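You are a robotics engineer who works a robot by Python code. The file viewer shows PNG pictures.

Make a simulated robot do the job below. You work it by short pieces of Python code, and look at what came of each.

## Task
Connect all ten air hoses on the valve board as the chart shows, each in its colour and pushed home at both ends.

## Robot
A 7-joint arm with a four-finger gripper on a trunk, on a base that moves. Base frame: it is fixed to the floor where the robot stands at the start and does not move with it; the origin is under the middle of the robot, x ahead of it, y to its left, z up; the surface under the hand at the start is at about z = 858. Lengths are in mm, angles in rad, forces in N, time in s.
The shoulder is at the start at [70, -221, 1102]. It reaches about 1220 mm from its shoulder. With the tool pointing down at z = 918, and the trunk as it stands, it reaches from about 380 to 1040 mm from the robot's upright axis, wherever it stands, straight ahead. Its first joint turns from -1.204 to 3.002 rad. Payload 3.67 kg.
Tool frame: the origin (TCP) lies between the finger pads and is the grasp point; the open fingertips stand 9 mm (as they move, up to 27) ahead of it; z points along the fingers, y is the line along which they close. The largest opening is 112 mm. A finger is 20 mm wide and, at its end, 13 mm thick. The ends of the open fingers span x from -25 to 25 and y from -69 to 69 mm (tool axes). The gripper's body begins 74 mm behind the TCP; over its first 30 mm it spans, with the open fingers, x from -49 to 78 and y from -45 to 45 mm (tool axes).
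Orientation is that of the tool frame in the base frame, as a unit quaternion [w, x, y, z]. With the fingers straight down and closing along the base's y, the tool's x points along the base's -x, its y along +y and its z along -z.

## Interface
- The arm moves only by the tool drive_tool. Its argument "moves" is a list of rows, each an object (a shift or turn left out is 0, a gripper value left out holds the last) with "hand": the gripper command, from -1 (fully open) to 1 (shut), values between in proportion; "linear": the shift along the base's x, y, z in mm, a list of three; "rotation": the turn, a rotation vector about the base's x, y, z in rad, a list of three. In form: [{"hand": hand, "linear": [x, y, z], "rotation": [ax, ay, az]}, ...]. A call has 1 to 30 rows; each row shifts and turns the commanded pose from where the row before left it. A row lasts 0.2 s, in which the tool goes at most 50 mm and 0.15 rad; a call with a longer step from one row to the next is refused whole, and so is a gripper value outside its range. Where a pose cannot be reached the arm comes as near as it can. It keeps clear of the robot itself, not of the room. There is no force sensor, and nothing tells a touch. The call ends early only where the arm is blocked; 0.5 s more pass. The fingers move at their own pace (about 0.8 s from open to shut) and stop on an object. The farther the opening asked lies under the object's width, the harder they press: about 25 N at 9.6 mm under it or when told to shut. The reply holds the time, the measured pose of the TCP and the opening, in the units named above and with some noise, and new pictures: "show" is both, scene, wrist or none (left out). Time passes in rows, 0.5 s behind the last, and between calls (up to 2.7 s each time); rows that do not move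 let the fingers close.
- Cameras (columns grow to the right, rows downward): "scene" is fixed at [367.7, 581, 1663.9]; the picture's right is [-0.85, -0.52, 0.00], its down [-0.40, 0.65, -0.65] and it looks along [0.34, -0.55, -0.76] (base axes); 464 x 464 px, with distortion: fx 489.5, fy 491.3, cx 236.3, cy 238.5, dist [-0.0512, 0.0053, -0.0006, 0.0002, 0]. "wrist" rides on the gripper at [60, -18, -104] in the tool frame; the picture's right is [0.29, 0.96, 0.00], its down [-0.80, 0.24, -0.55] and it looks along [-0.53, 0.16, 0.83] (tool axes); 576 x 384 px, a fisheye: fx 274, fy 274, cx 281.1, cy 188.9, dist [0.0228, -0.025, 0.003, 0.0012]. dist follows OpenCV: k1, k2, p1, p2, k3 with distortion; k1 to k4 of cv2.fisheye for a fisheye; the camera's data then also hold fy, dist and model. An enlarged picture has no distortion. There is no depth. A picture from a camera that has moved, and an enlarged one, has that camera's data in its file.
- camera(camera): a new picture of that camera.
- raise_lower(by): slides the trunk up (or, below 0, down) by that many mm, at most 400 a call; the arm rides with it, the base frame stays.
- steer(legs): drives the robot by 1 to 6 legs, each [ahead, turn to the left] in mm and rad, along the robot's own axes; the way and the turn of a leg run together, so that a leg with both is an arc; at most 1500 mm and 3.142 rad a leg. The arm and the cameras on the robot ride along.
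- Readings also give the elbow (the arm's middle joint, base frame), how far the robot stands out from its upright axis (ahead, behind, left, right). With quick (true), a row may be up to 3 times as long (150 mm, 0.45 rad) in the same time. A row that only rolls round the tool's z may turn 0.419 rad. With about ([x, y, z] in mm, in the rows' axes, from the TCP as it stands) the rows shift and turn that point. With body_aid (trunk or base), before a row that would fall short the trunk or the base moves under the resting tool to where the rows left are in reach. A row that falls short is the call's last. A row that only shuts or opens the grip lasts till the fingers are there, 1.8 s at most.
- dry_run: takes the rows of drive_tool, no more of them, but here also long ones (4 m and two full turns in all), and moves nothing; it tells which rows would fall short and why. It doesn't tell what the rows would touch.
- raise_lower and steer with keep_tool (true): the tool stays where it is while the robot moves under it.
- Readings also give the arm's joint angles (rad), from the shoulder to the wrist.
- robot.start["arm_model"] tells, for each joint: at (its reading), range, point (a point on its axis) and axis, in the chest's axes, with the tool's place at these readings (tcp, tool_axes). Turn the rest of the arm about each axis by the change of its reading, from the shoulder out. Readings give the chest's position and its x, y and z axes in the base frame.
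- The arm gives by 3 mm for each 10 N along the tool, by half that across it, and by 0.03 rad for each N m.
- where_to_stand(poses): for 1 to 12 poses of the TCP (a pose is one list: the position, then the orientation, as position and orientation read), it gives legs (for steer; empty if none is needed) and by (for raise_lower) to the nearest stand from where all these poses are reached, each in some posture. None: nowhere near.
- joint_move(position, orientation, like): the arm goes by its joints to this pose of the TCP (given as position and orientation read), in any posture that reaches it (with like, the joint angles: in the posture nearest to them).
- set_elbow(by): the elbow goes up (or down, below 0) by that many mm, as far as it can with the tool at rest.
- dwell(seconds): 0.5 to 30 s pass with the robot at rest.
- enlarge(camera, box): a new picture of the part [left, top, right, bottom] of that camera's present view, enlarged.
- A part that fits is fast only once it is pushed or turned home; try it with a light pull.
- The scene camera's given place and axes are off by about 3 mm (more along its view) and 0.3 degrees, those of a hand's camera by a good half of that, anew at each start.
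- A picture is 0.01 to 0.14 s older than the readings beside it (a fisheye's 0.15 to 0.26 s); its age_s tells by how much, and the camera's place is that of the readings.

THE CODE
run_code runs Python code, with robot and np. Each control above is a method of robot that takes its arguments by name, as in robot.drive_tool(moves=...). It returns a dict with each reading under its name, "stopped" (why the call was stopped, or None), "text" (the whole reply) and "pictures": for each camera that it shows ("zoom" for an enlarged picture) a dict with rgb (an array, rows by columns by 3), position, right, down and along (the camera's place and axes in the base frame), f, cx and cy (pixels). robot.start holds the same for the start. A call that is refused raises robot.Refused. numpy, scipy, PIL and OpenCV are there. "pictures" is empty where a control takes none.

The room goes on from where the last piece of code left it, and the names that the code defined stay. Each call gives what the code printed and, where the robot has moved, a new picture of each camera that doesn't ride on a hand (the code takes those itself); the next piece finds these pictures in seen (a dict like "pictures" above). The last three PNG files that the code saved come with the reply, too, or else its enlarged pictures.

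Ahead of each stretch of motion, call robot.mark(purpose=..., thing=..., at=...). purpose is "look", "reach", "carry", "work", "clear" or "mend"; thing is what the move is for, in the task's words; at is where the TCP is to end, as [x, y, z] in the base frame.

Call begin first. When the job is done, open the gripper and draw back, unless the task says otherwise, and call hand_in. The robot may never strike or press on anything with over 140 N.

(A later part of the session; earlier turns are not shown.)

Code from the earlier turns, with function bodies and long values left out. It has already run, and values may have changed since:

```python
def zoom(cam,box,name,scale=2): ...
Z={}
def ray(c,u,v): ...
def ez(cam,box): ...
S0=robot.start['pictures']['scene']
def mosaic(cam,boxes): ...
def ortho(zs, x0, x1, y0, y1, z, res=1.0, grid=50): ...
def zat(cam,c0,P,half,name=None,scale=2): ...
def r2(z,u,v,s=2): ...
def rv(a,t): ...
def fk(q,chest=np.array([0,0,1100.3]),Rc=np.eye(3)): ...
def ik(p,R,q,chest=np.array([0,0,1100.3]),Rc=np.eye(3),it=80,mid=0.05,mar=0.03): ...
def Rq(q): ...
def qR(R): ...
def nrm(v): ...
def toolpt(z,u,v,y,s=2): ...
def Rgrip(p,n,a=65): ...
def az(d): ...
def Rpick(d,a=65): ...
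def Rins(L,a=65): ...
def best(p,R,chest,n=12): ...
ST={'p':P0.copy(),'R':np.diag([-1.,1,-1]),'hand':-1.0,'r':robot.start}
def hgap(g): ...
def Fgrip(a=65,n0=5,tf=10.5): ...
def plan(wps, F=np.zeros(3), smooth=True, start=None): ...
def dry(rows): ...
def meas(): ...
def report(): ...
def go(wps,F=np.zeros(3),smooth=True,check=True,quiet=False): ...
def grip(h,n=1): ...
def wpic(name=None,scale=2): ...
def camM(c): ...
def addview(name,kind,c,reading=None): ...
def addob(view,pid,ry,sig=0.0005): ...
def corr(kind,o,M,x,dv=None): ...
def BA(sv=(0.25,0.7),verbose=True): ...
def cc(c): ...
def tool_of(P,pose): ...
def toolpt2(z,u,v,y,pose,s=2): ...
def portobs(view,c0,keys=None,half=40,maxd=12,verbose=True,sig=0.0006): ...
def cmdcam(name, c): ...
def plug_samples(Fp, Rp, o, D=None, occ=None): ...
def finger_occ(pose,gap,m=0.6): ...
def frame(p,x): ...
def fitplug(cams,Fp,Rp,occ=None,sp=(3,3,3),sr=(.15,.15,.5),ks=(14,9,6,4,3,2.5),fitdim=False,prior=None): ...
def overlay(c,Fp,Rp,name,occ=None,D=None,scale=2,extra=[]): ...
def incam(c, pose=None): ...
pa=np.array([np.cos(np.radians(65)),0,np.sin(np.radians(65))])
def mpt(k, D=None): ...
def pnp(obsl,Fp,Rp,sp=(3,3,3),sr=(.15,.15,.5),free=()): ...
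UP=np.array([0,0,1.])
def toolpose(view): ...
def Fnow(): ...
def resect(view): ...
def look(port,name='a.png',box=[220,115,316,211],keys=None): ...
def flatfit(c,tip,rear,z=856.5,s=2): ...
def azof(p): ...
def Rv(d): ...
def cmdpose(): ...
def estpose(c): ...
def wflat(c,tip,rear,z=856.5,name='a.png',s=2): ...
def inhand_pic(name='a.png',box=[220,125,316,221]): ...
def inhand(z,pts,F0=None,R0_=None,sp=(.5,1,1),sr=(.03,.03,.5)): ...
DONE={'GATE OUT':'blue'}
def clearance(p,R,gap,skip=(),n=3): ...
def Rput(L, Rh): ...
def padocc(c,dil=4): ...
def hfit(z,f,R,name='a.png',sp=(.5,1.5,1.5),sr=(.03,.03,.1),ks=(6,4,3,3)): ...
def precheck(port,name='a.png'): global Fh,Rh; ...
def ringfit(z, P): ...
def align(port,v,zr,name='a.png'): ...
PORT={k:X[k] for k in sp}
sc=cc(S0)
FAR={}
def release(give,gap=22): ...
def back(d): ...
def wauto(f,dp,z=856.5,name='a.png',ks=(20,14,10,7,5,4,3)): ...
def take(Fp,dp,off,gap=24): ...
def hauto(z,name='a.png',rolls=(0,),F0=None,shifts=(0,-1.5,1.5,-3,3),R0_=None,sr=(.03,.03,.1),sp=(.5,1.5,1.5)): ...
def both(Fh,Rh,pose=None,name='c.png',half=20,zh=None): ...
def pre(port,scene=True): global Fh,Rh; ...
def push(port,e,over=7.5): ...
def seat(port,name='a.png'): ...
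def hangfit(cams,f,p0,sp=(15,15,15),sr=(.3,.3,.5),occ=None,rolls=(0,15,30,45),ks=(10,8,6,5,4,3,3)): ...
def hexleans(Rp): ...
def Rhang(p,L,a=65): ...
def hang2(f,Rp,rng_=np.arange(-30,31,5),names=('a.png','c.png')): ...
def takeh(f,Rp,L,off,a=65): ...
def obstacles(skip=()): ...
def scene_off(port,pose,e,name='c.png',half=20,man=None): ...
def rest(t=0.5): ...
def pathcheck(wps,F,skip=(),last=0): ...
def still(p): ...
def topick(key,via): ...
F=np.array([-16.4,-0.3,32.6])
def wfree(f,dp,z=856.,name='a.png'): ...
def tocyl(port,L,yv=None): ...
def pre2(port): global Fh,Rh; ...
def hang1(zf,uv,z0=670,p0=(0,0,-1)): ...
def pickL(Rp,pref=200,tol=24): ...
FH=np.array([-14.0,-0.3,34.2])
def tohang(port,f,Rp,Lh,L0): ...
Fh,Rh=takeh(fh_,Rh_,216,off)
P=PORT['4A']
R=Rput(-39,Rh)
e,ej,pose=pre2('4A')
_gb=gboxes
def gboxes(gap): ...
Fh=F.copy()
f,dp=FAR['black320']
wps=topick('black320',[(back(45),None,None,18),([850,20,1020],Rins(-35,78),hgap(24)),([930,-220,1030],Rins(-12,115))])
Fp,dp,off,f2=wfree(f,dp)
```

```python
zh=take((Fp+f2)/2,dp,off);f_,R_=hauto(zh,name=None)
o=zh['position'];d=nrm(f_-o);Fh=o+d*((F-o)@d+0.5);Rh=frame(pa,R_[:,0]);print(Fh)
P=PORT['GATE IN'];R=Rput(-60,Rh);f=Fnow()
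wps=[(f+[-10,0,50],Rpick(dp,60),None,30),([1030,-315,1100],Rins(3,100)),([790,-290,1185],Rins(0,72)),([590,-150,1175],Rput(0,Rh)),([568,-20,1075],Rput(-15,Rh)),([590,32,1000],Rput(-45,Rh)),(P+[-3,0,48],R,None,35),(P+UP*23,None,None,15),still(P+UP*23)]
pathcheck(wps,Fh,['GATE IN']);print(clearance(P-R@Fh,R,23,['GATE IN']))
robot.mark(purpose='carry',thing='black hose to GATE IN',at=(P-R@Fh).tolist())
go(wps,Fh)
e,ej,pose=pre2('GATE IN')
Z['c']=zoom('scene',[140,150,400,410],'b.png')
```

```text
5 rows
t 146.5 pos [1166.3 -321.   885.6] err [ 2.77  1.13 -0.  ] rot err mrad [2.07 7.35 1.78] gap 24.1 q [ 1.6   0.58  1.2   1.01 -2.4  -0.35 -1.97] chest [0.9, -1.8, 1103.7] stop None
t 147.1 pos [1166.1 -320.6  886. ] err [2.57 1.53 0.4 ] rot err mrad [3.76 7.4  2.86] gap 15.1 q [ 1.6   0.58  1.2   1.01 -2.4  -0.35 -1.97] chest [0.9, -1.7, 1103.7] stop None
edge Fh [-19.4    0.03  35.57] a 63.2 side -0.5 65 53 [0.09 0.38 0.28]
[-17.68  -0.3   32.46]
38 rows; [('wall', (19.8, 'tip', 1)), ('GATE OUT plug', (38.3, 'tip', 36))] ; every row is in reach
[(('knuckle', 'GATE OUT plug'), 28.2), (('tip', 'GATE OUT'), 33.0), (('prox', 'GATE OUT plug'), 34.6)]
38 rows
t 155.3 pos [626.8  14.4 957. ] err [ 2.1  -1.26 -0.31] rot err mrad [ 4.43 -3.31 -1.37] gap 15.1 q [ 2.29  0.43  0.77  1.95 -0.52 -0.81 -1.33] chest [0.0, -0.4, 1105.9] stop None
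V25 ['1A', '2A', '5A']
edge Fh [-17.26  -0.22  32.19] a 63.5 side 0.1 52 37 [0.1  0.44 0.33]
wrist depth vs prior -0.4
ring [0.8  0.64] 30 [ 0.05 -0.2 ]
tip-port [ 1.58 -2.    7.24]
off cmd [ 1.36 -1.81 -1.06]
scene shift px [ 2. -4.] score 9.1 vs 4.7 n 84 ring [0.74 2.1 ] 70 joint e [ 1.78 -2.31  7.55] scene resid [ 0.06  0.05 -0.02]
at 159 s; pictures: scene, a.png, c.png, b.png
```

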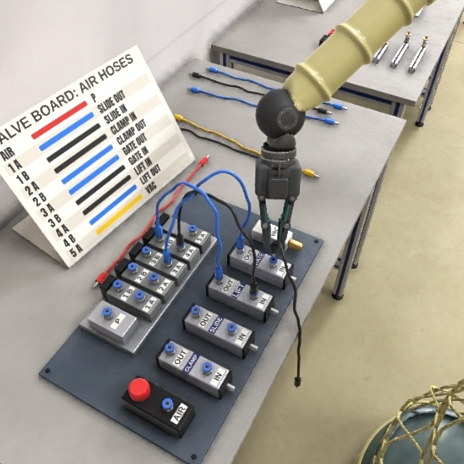

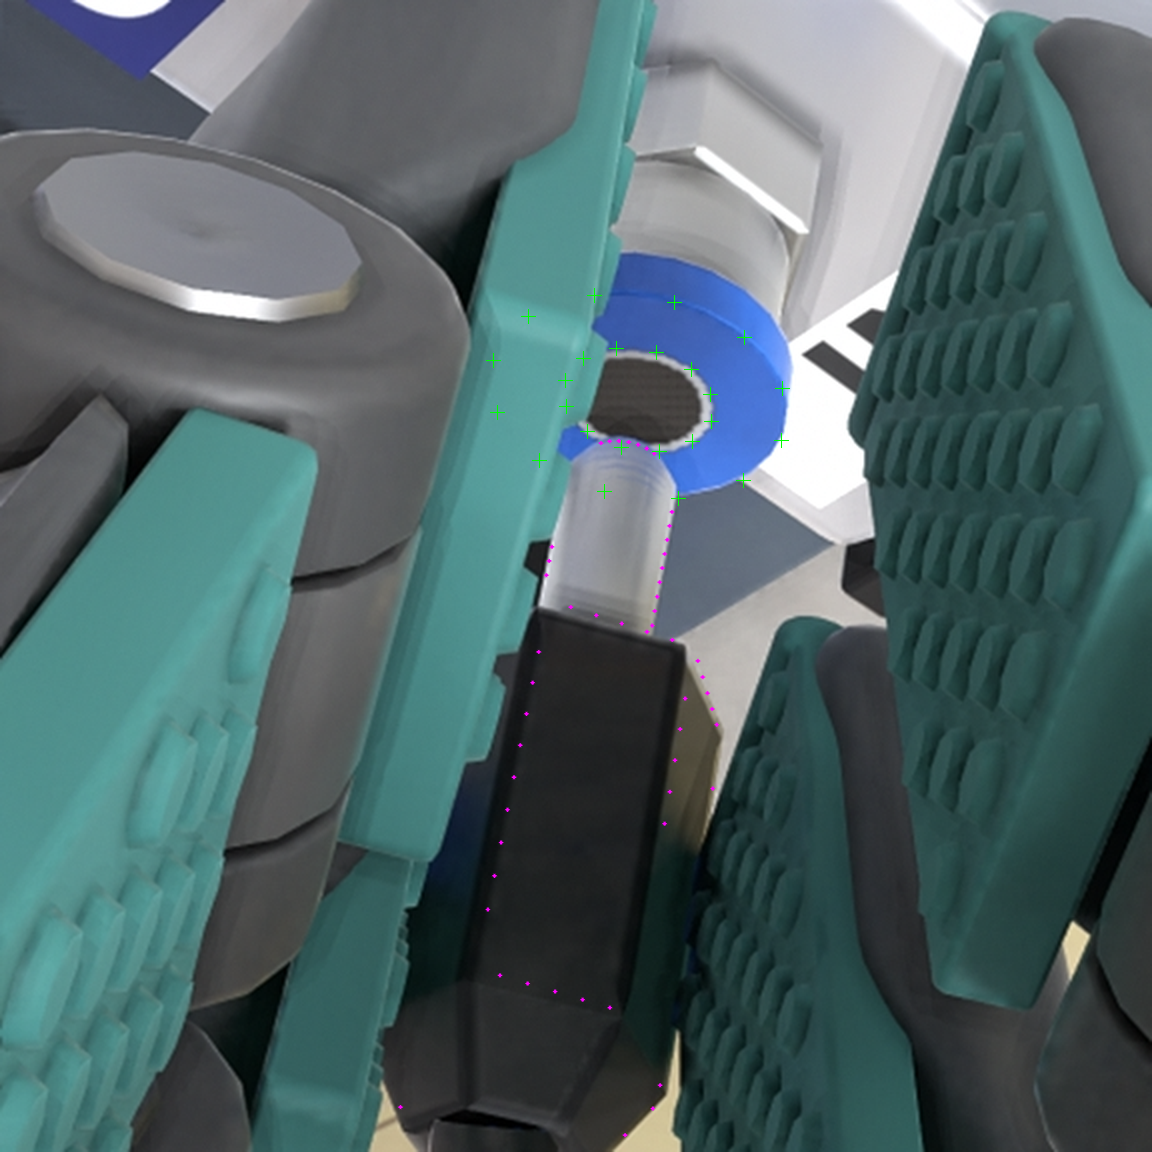

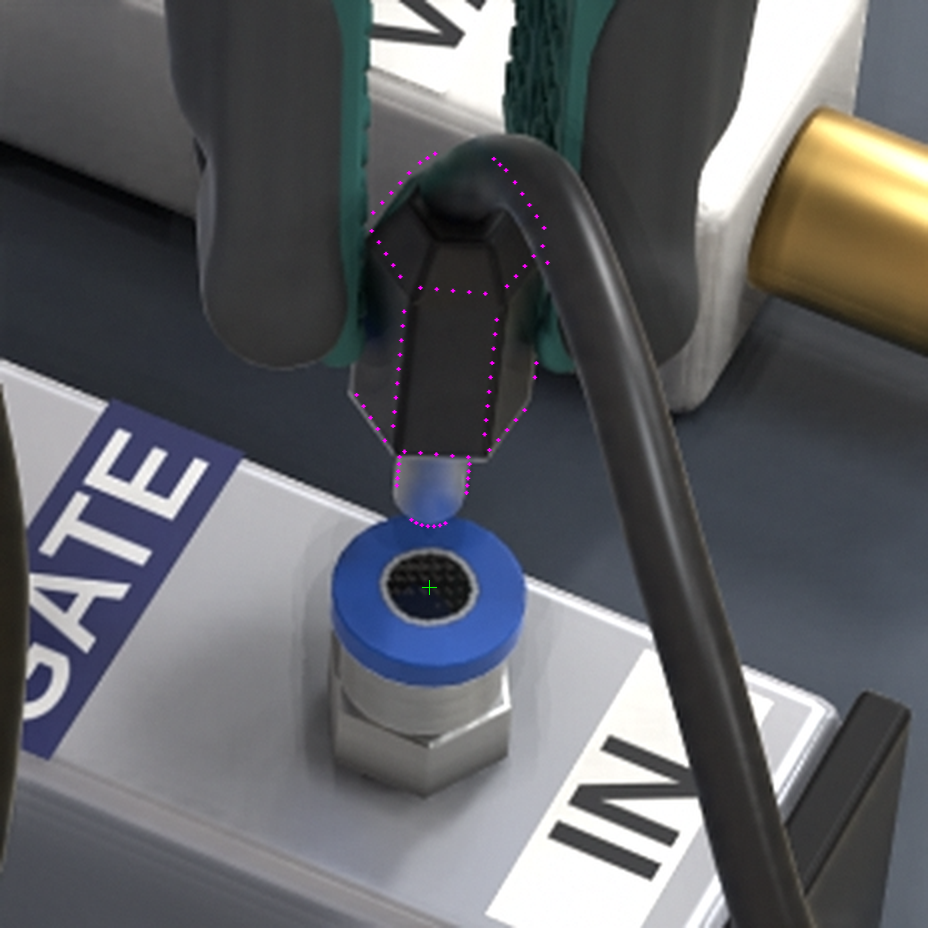

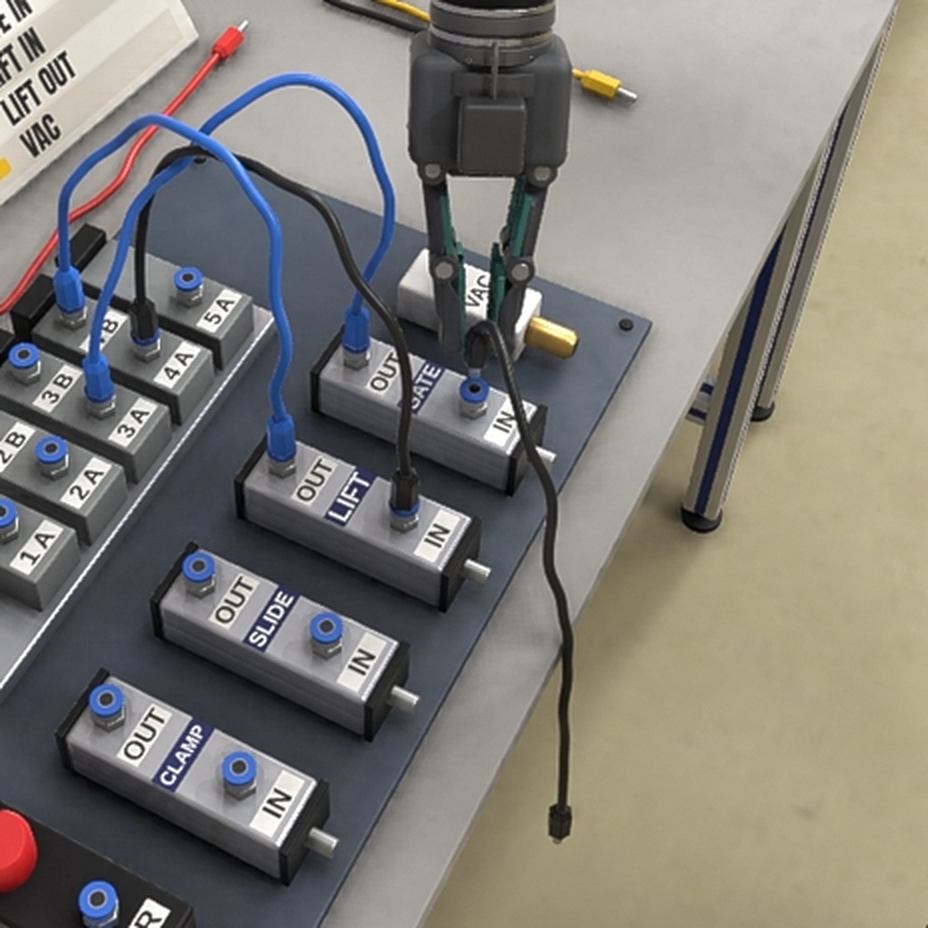

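```python
ej=ej*.6+e*.4;Fh=Fh+pose[1].T@(ej-e)
push('GATE IN',ej);give=seat('GATE IN')
o,d=ray(sc,297,388);Z['f']=zat('scene',S0,o+d*1100,39,'c.png')
```

```text
11 rows
t 161.0 pos [624.8  16.7 934.7] err [ 1.8  -1.15  7.03] rot err mrad [20.87  1.73 -4.28] gap 15.1 q [ 2.25  0.43  0.77  1.95 -0.54 -0.78 -1.34] chest [-0.3, -0.2, 1106.2] stop None
edge Fh [-18.61   0.01  34.17] a 63.1 side -0.6 65 39 [0.11 0.44 0.36]
give [ 1.48 -0.46  5.51] port in tool [-16.12   0.67  31.07] gap by ray 0.74 Fh [-17.25  -0.22  32.11] true [-16.55  -0.4   30.46]
at 161 s; pictures: scene, a.png, c.png
```

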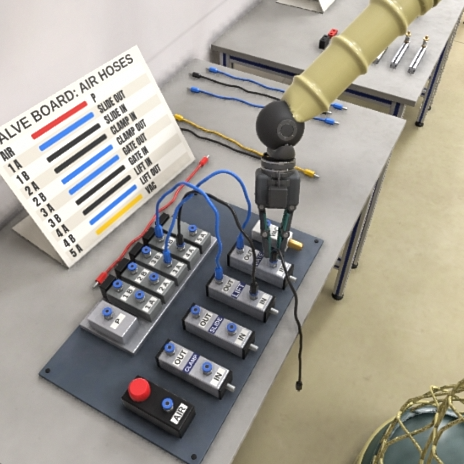

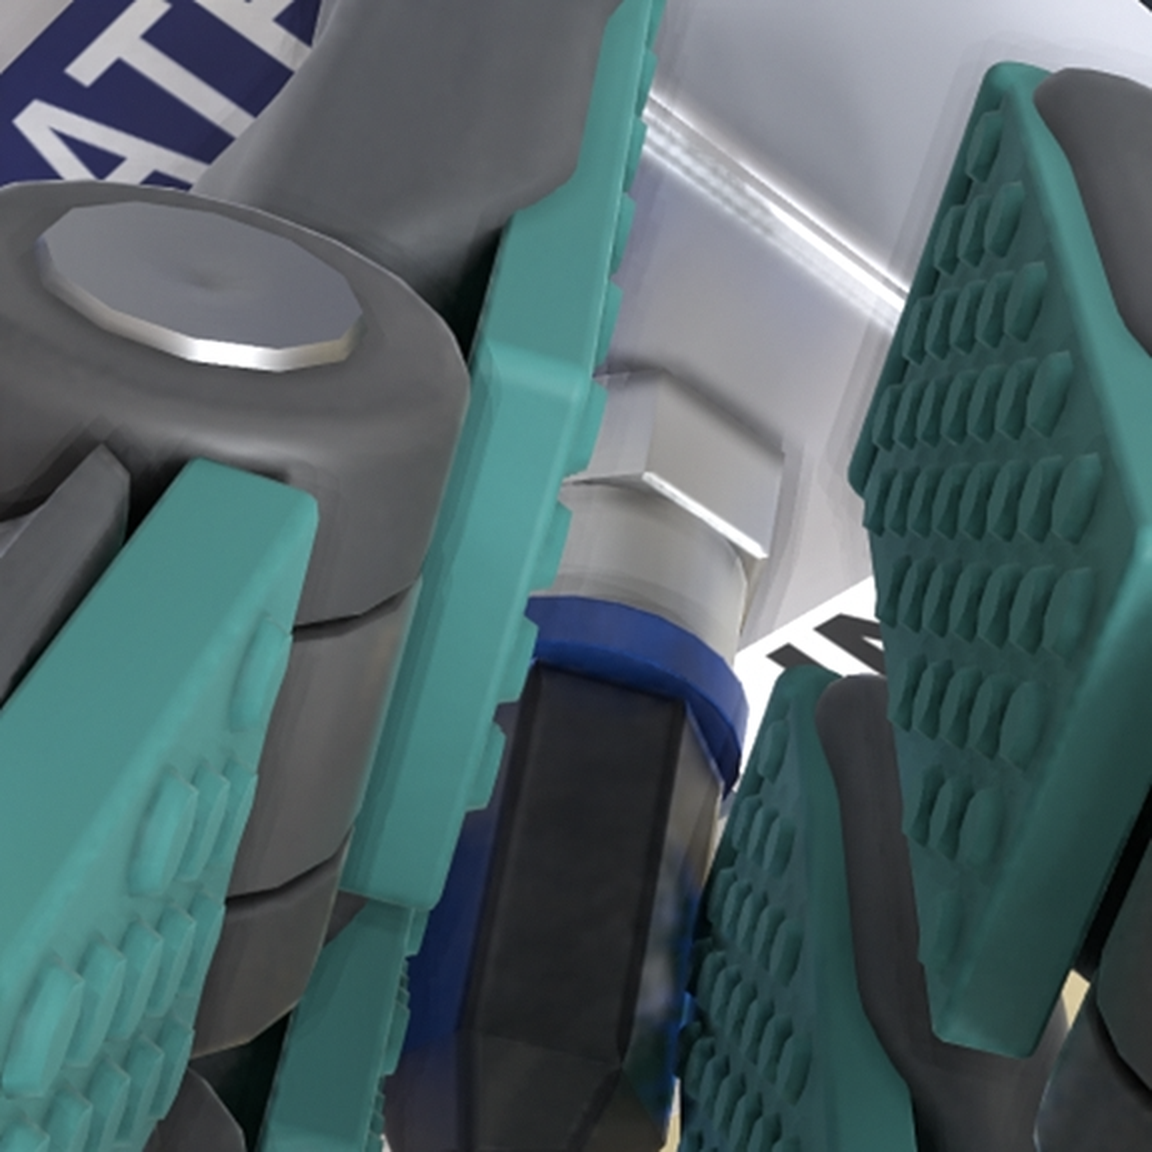

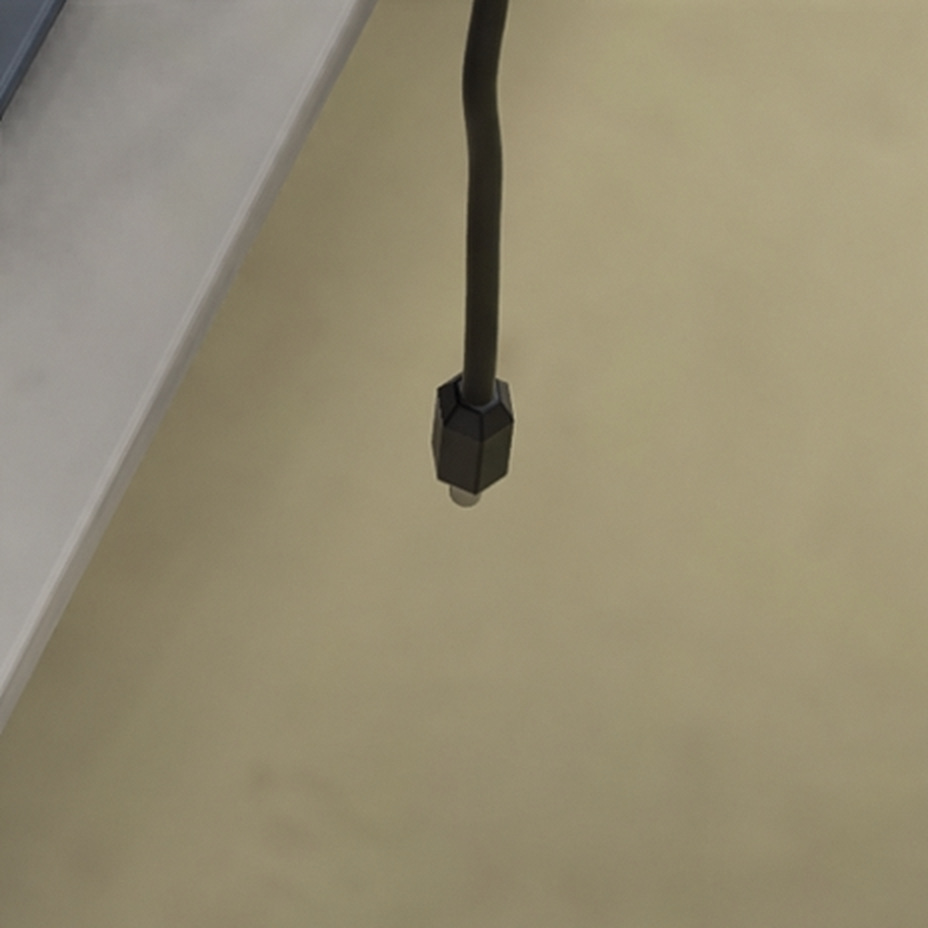

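```python
DONE['GATE IN']='black'
fh_,Rh_=hang1(Z['f'],(468,468))
Lh=pickL(Rh_,208,31);print(Lh)
robot.mark(purpose='clear',thing='black hose at GATE IN',at=(ST['p']-ST['R'][:,2]*50).tolist())
release(7,23)
Fh=FH.copy();Rg=Rhang(Rh_[:,2],Lh);prep=fh_+az(Lh)*34+UP*18
wps=[(back(40),None,None,25),([570,-15,1000],Rins(-75,82),hgap(30)),([440,50,980],Rins(-105,92)),([fh_[0]-68,fh_[1]-25,fh_[2]+150],Rins((Lh-360)*.92,84),hgap(38)),(prep,Rg,None,42),still(prep)]
pathcheck(wps,FH,['GATE IN'])
robot.mark(purpose='reach',thing='hanging end of the black hose',at=(fh_-Rg@FH).tolist())
go(wps,FH)
fh_,Rh_,off=hang2(fh_,Rh_)
```

```text
F [478.99 135.69 652.29] axis [-0.03 -0.02 -1.  ] 81 65 [2.52 1.43 6.43]
[480.35 130.43 641.61] [-0.05  0.02 -1.  ] 73 [(2, 'f'), (32, 'v'), (62, 'f'), (92, 'v'), (122, 'f'), (152, 'v'), (182, 'f'), (212, 'v'), (242, 'f'), (272, 'v'), (302, 'f'), (332, 'v')]
212
t 162.3 pos [625.8  17.9 933.2] err [2.8  0.05 0.03] rot err mrad [-0.38  3.98  0.56] gap 23.1 q [ 2.26  0.42  0.76  1.95 -0.55 -0.79 -1.33] chest [0.2, -0.4, 1105.5] stop None
22 rows; [('GATE OUT plug', (29.3, 'knuckle', 1)), ('GATE OUT', (33.7, 'tip', 1))] ; every row is in reach
22 rows
t 168.9 pos [432.1  96.5 687.2] err [ 2.35 -1.13  1.64] rot err mrad [1.2  3.66 2.26] gap 37.8 q [ 1.87  0.04  0.74  2.36 -2.5  -0.91  2.15] chest [0.1, -0.5, 1108.2] stop None
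F [479.18 139.26 655.01] axis [-0.04  0.06 -1.  ] ray miss [0.62 0.62] wrist only depth diff 3.7 169 120 [(3, 'f'), (33, 'v'), (63, 'f'), (93, 'v'), (123, 'f'), (153, 'v'), (183, 'f'), (213, 'v'), (243, 'f'), (273, 'v'), (303, 'f'), (333, 'v')]
at 169 s; pictures: scene, a.png, c.png
```

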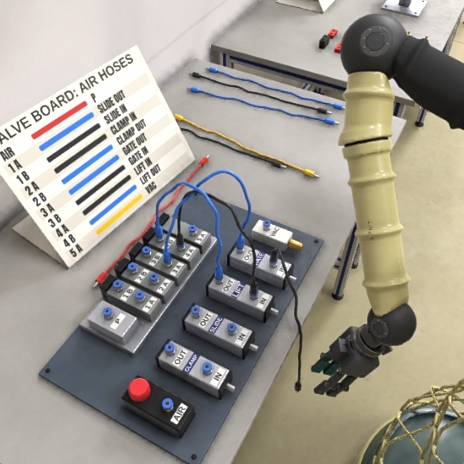

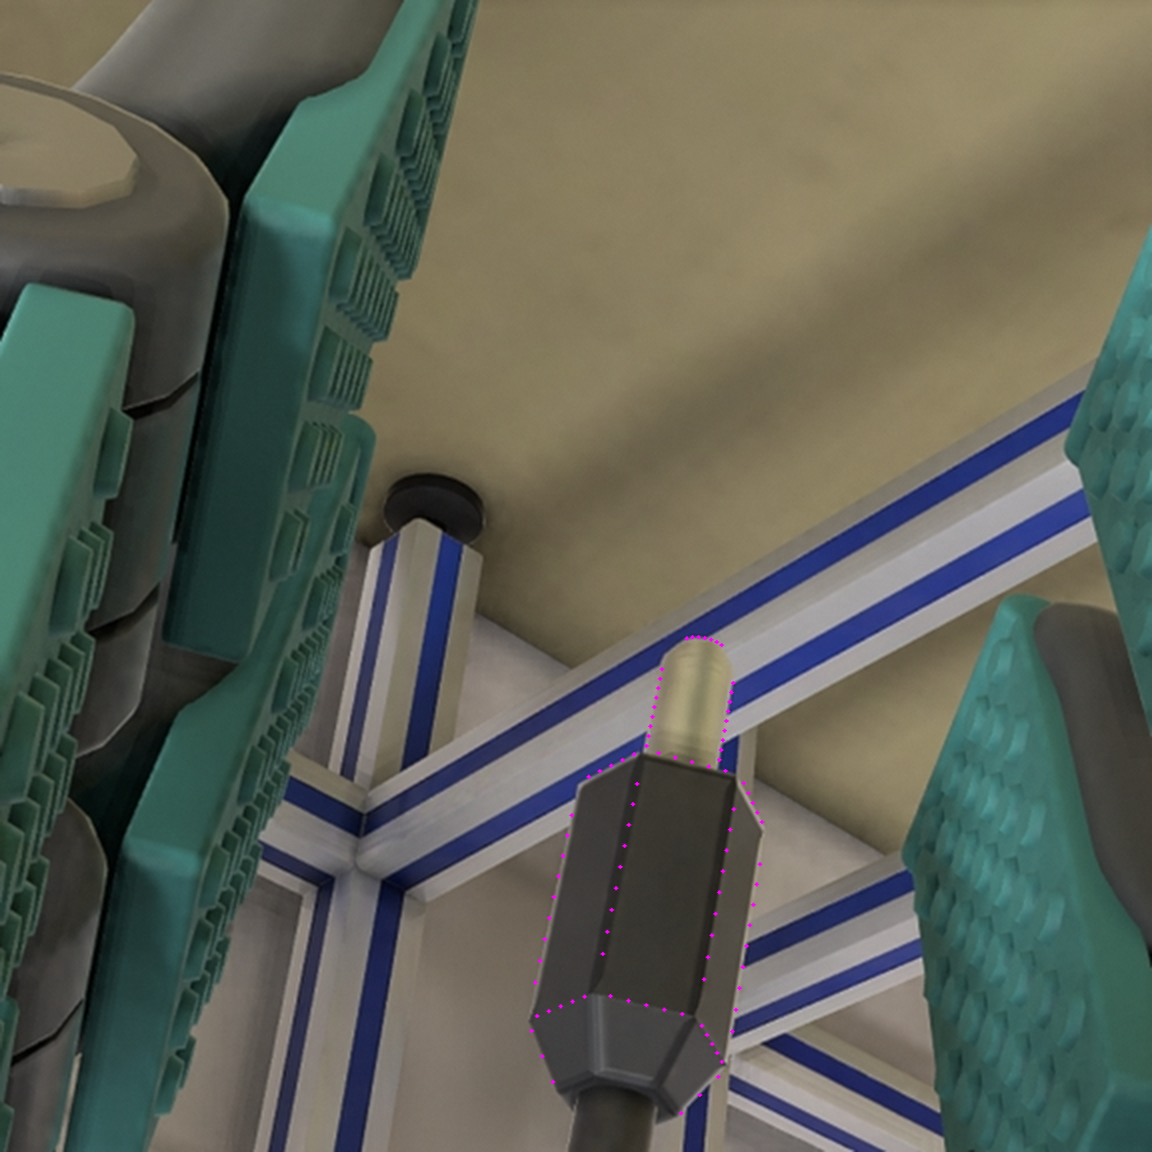

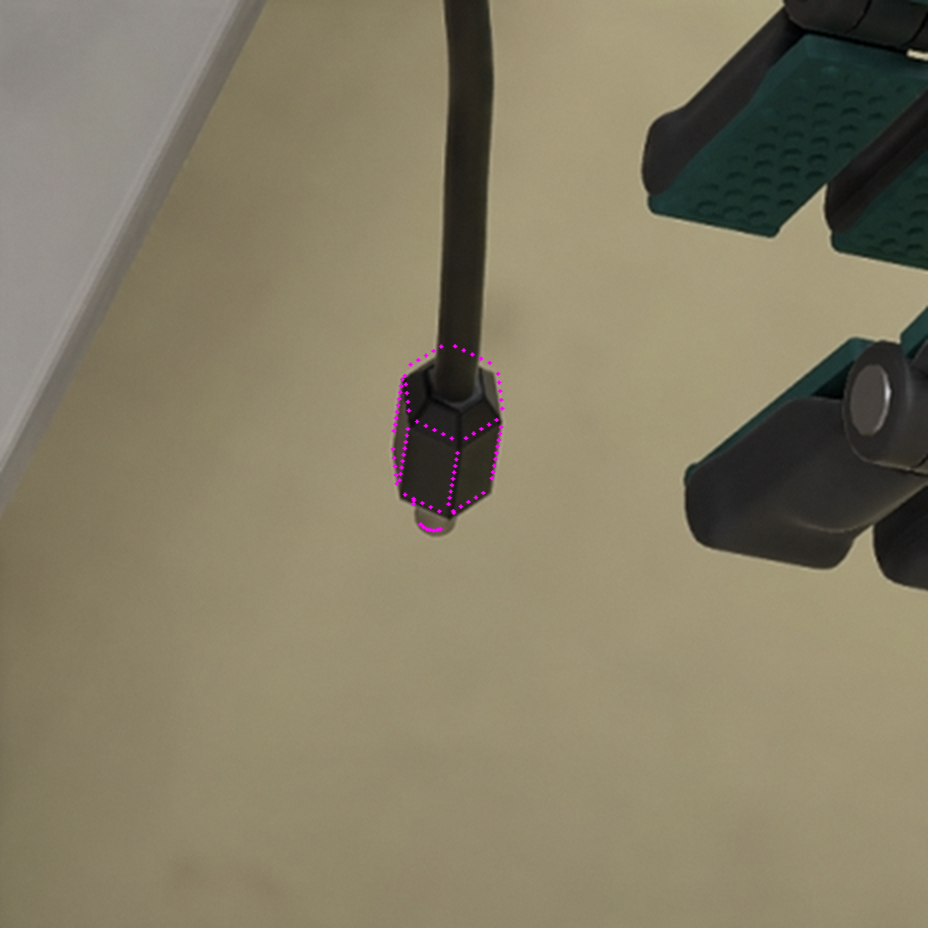

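```python
cw=incam(wpic(),cmdpose());fh_=fh_+nrm(fh_-cw['position'])*0.5
Fh,Rh=takeh(fh_,Rh_,213,off)
Fb=both(Fh,Rh);print(Fb)
Fh=(Fh+Fb)/2;P=PORT['3B'];f=Fnow()
for L in(-5,3,12,25):print(L,clearance(P-Rput(L,Rh)@Fh,Rput(L,Rh),22,['3B']))
R=Rput(8,Rh)
wps=[(f+[-12,0,70],Rput(-145,Rh)),([465,100,900],Rins(-125,78)),([570,55,1110],Rput(-85,Rh)),([715,105,1130],Rput(-35,Rh)),([800,158,1095],Rput(0,Rh)),(P+[3,4,95],R),(P+UP*23,None,None,25),still(P+UP*23)]
pathcheck(wps,Fh,['3B']);pathcheck(wps[:-1]+[(P-UP*8,None)],Fh,['3B'])
```

```text
6 rows
t 170.4 pos [459.2 125.4 680. ] err [2.62 1.44 0.75] rot err mrad [-0.76  3.13 -3.83] gap 26.1 q [ 1.86  0.03  0.76  2.28 -2.5  -0.86  2.12] chest [0.1, -0.0, 1108.2] stop None
t 171.0 pos [459.3 125.4 679.9] err [2.72 1.44 0.65] rot err mrad [ 4.95 -3.87 -1.39] gap 15.3 q [ 1.85  0.03  0.76  2.29 -2.51 -0.87  2.13] chest [0.7, 0.2, 1108.4] stop None
edge Fh [-15.15  -0.03  35.41] a 63.2 side 0.4 57 43 [0.32 0.11 0.26]
depth shift -2.8 score [ 8.  6.  7.  8.  9. 15. 15.  8.  7.  4.  3.  2.  2.  2.  2.  2.  2.  3.  2.  2.  2.] n 70
[-13.85  -0.29  32.95]
-5 [(('tip', 'solenoid'), 0.3), (('tip', '4B'), 13.6), (('knuckle', '4B plug'), 20.1)]
3 [(('tip', 'solenoid'), 2.1), (('tip', '4B plug'), 14.1), (('knuckle', '4B plug'), 22.9)]
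12 [(('tip', 'solenoid'), 0.6), (('tip', '4B plug'), 13.8), (('tip', '2B'), 14.1)]
25 [(('tip', 'solenoid'), 0.1), (('tip', '2B'), 11.5), (('knuckle', '4B plug'), 31.5)]
35 rows; [('4B plug', (20.9, 'tip', 33)), ('solenoid', (23.3, 'tip', 33)), ('edge', (23.6, 'tip', 6)), ('2B', (31.5, 'tip', 33))] ; every row is in reach
34 rows; [('solenoid', (0.0, 'tip', 34)), ('4B plug', (20.3, 'knuckle', 34)), ('edge', (23.6, 'tip', 6)), ('2B', (30.3, 'tip', 32))] ; every row is in reach
at 171 s; pictures: scene, a.png, c.png
```

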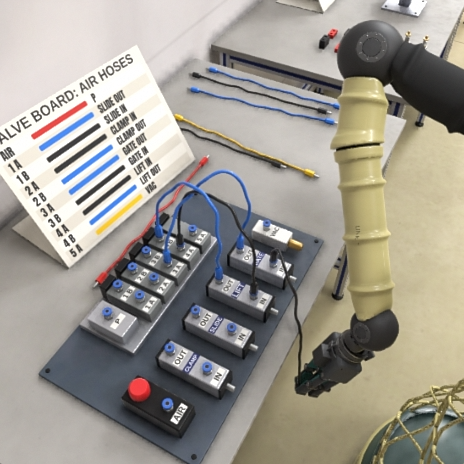

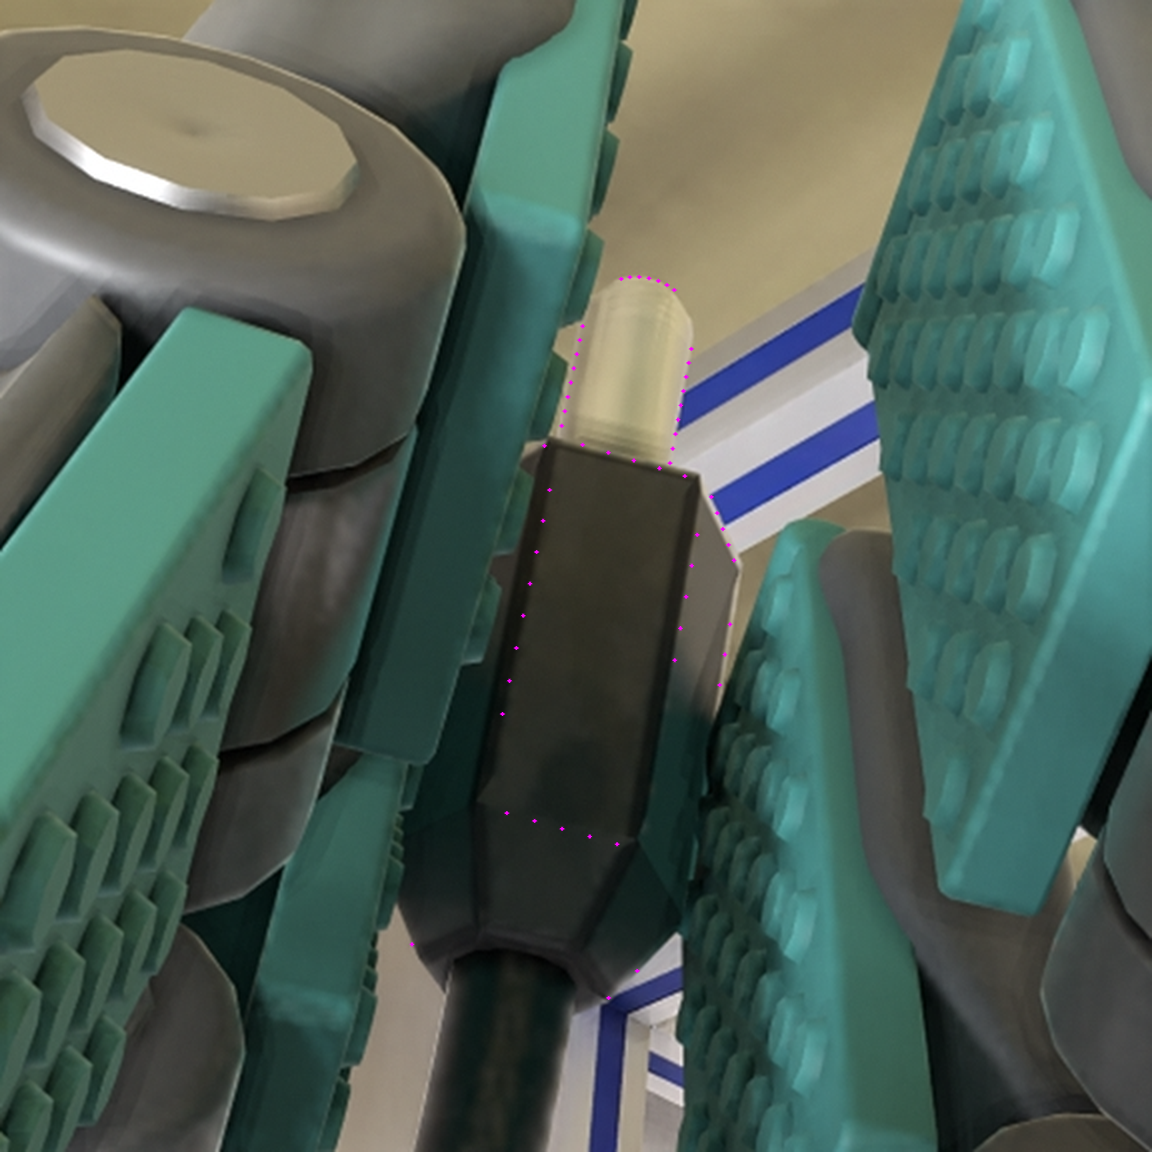

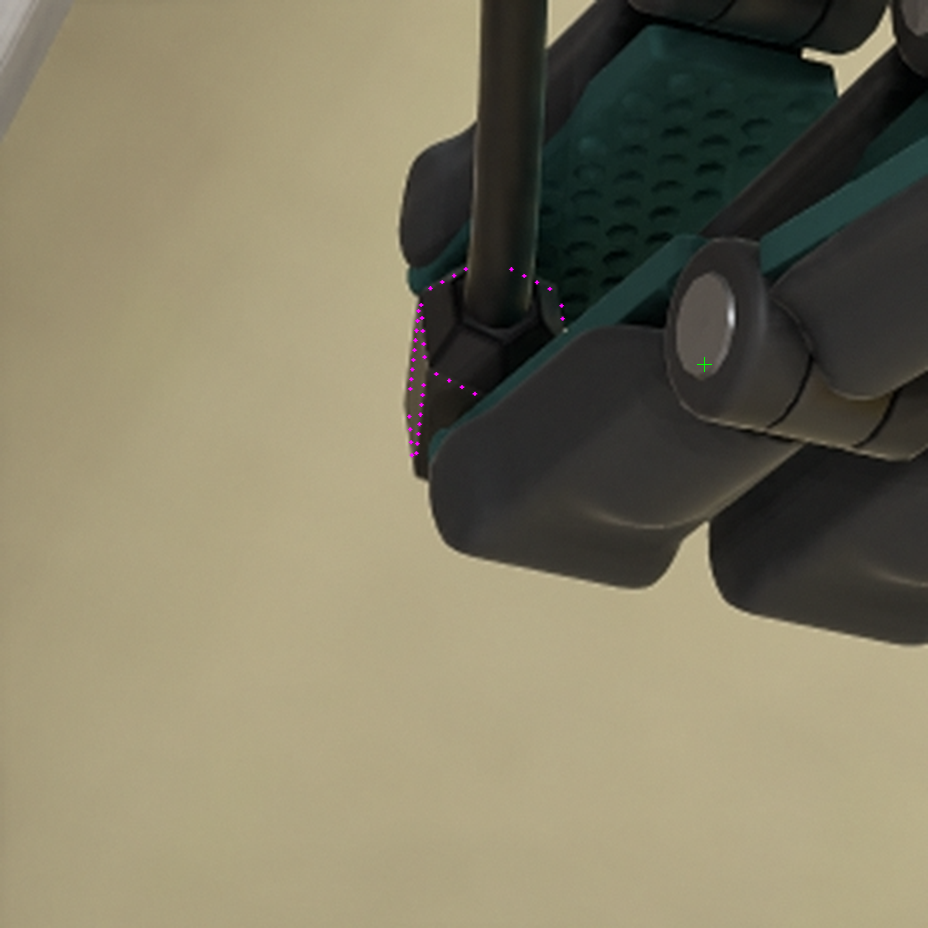

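```python
def seta(a,Rh): return frame([np.cos(np.radians(a)),0,np.sin(np.radians(a))],Rh[:,0])
Rh=seta(64.8,Rh);R=Rput(3.3,Rh);print(clearance(P-R@Fh,R,22,['3B']))
wps=[(f+[-12,0,70],Rput(-145,Rh)),([465,100,900],Rins(-125,78)),([570,55,1110],Rput(-85,Rh)),([715,105,1130],Rput(-35,Rh)),([800,158,1095],Rput(0,Rh)),(P+[3,4,95],R),(P+UP*23,None,None,25),still(P+UP*23)]
robot.mark(purpose='carry',thing='black hose to 3B',at=(P-R@Fh).tolist())
go(wps,Fh)
e,ej,pose=pre2('3B')
Z['c']=zoom('scene',[100,130,300,330],'b.png')
```

```text
[(('tip', 'solenoid'), 3.2), (('tip', '4B plug'), 14.3), (('knuckle', '4B plug'), 23.2)]
34 rows
t 178.5 pos [857.6 158.6 969.1] err [-1.67  0.33  1.3 ] rot err mrad [-1.56  3.98  0.12] gap 15.3 q [ 1.76 -0.1   1.24  0.68 -0.89 -1.85 -2.43] chest [0.3, 0.3, 1104.5] stop None
V27 ['P', '1B', '1A', '2B', 'CLAMP OUT', 'CLAMP IN']
edge Fh [-14.38  -0.29  34.43] a 64.5 side 0.0 44 37 [0.33 0.12 0.27]
wrist depth vs prior 0.2
ring [ 0.59 -0.19] 27 [ 0.41 -0.56]
tip-port [ 0.   -1.52  9.77]
off cmd [ 0.09 -1.61  1.62]
scene shift px [7. 2.] score 11.5 vs 5.9 n 67 ring [2.13 1.53] 73 joint e [-0.25 -1.61  9.58] scene resid [ 0.05  0.21 -0.09]
at 179 s; pictures: scene, a.png, c.png, b.png
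```

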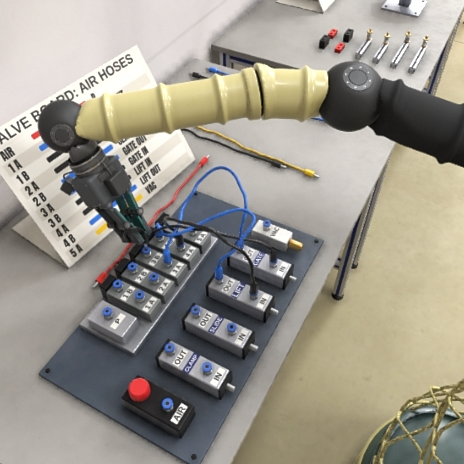

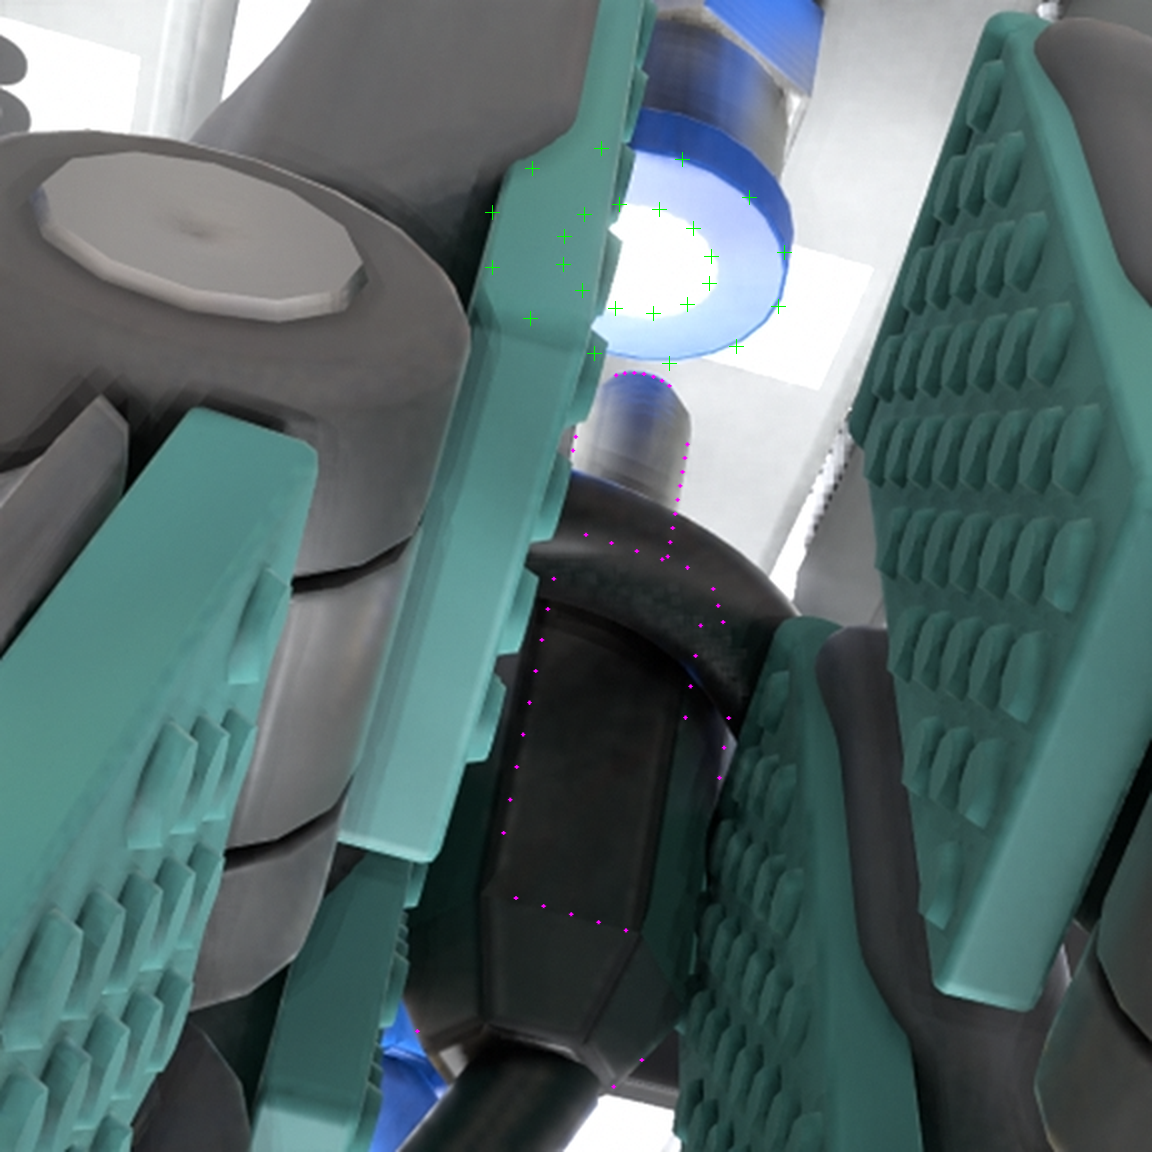

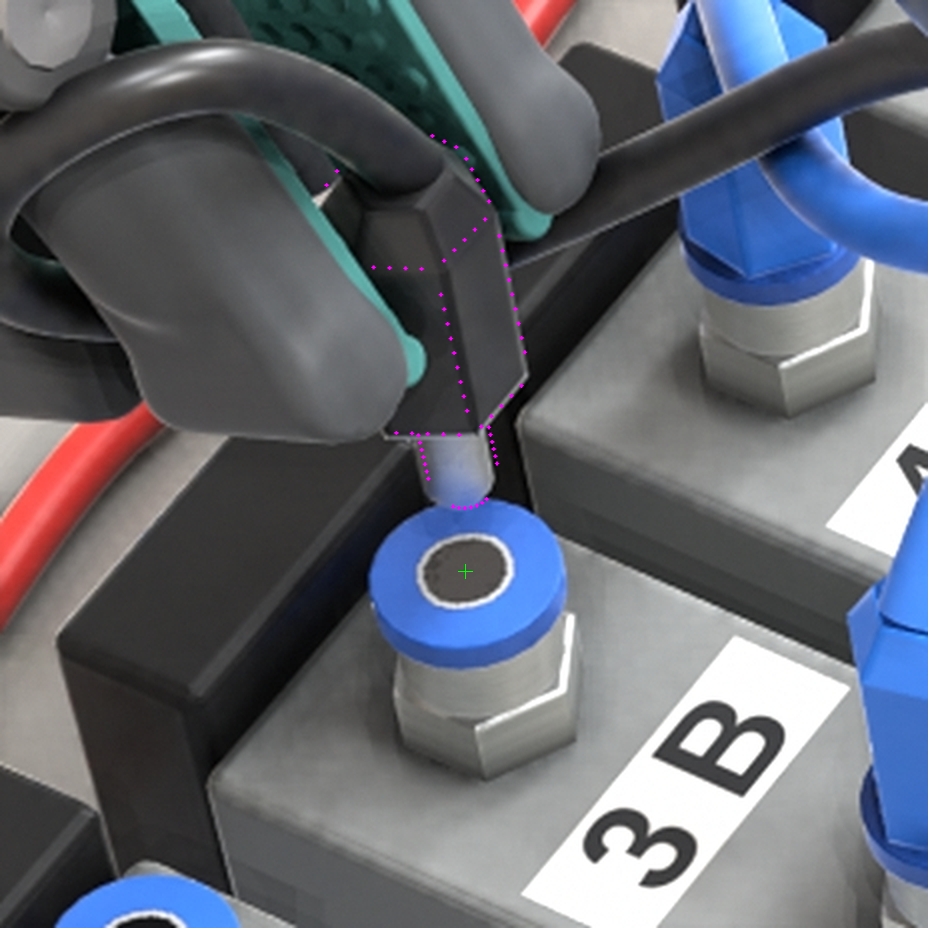

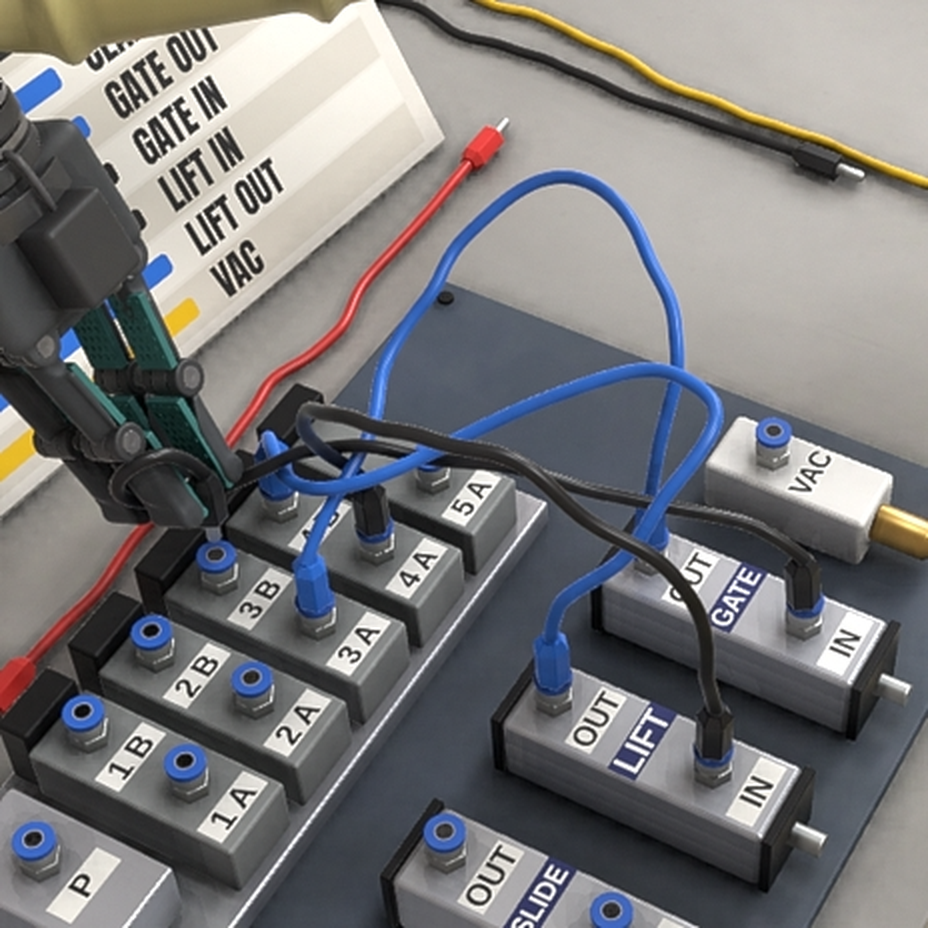

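```python
robot.mark(purpose='mend',thing='unwind the black hose from the finger',at=[575,25,1135])
wps=[(P+[0,2,85],R,None,30),([795,152,1080],Rput(0,Rh),None,35),([715,105,1120],Rput(-35,Rh),None,35),([575,55,1110],Rput(-85,Rh),None,35)]
go(wps,Fh)
c=wpic('a.png');Z['c']=zoom('scene',[160,100,400,340],'b.png')
```

```text
20 rows
t 183.5 pos [ 578.5   29.1 1134.8] err [ 1.38  1.64 -0.18] rot err mrad [-0.48  3.25  1.88] gap 15.3 q [ 2.39  0.61  1.09  2.04 -0.72 -0.97 -0.56] chest [-0.0, -0.2, 1106.1] stop None
at 183 s; pictures: scene, a.png, b.png
```

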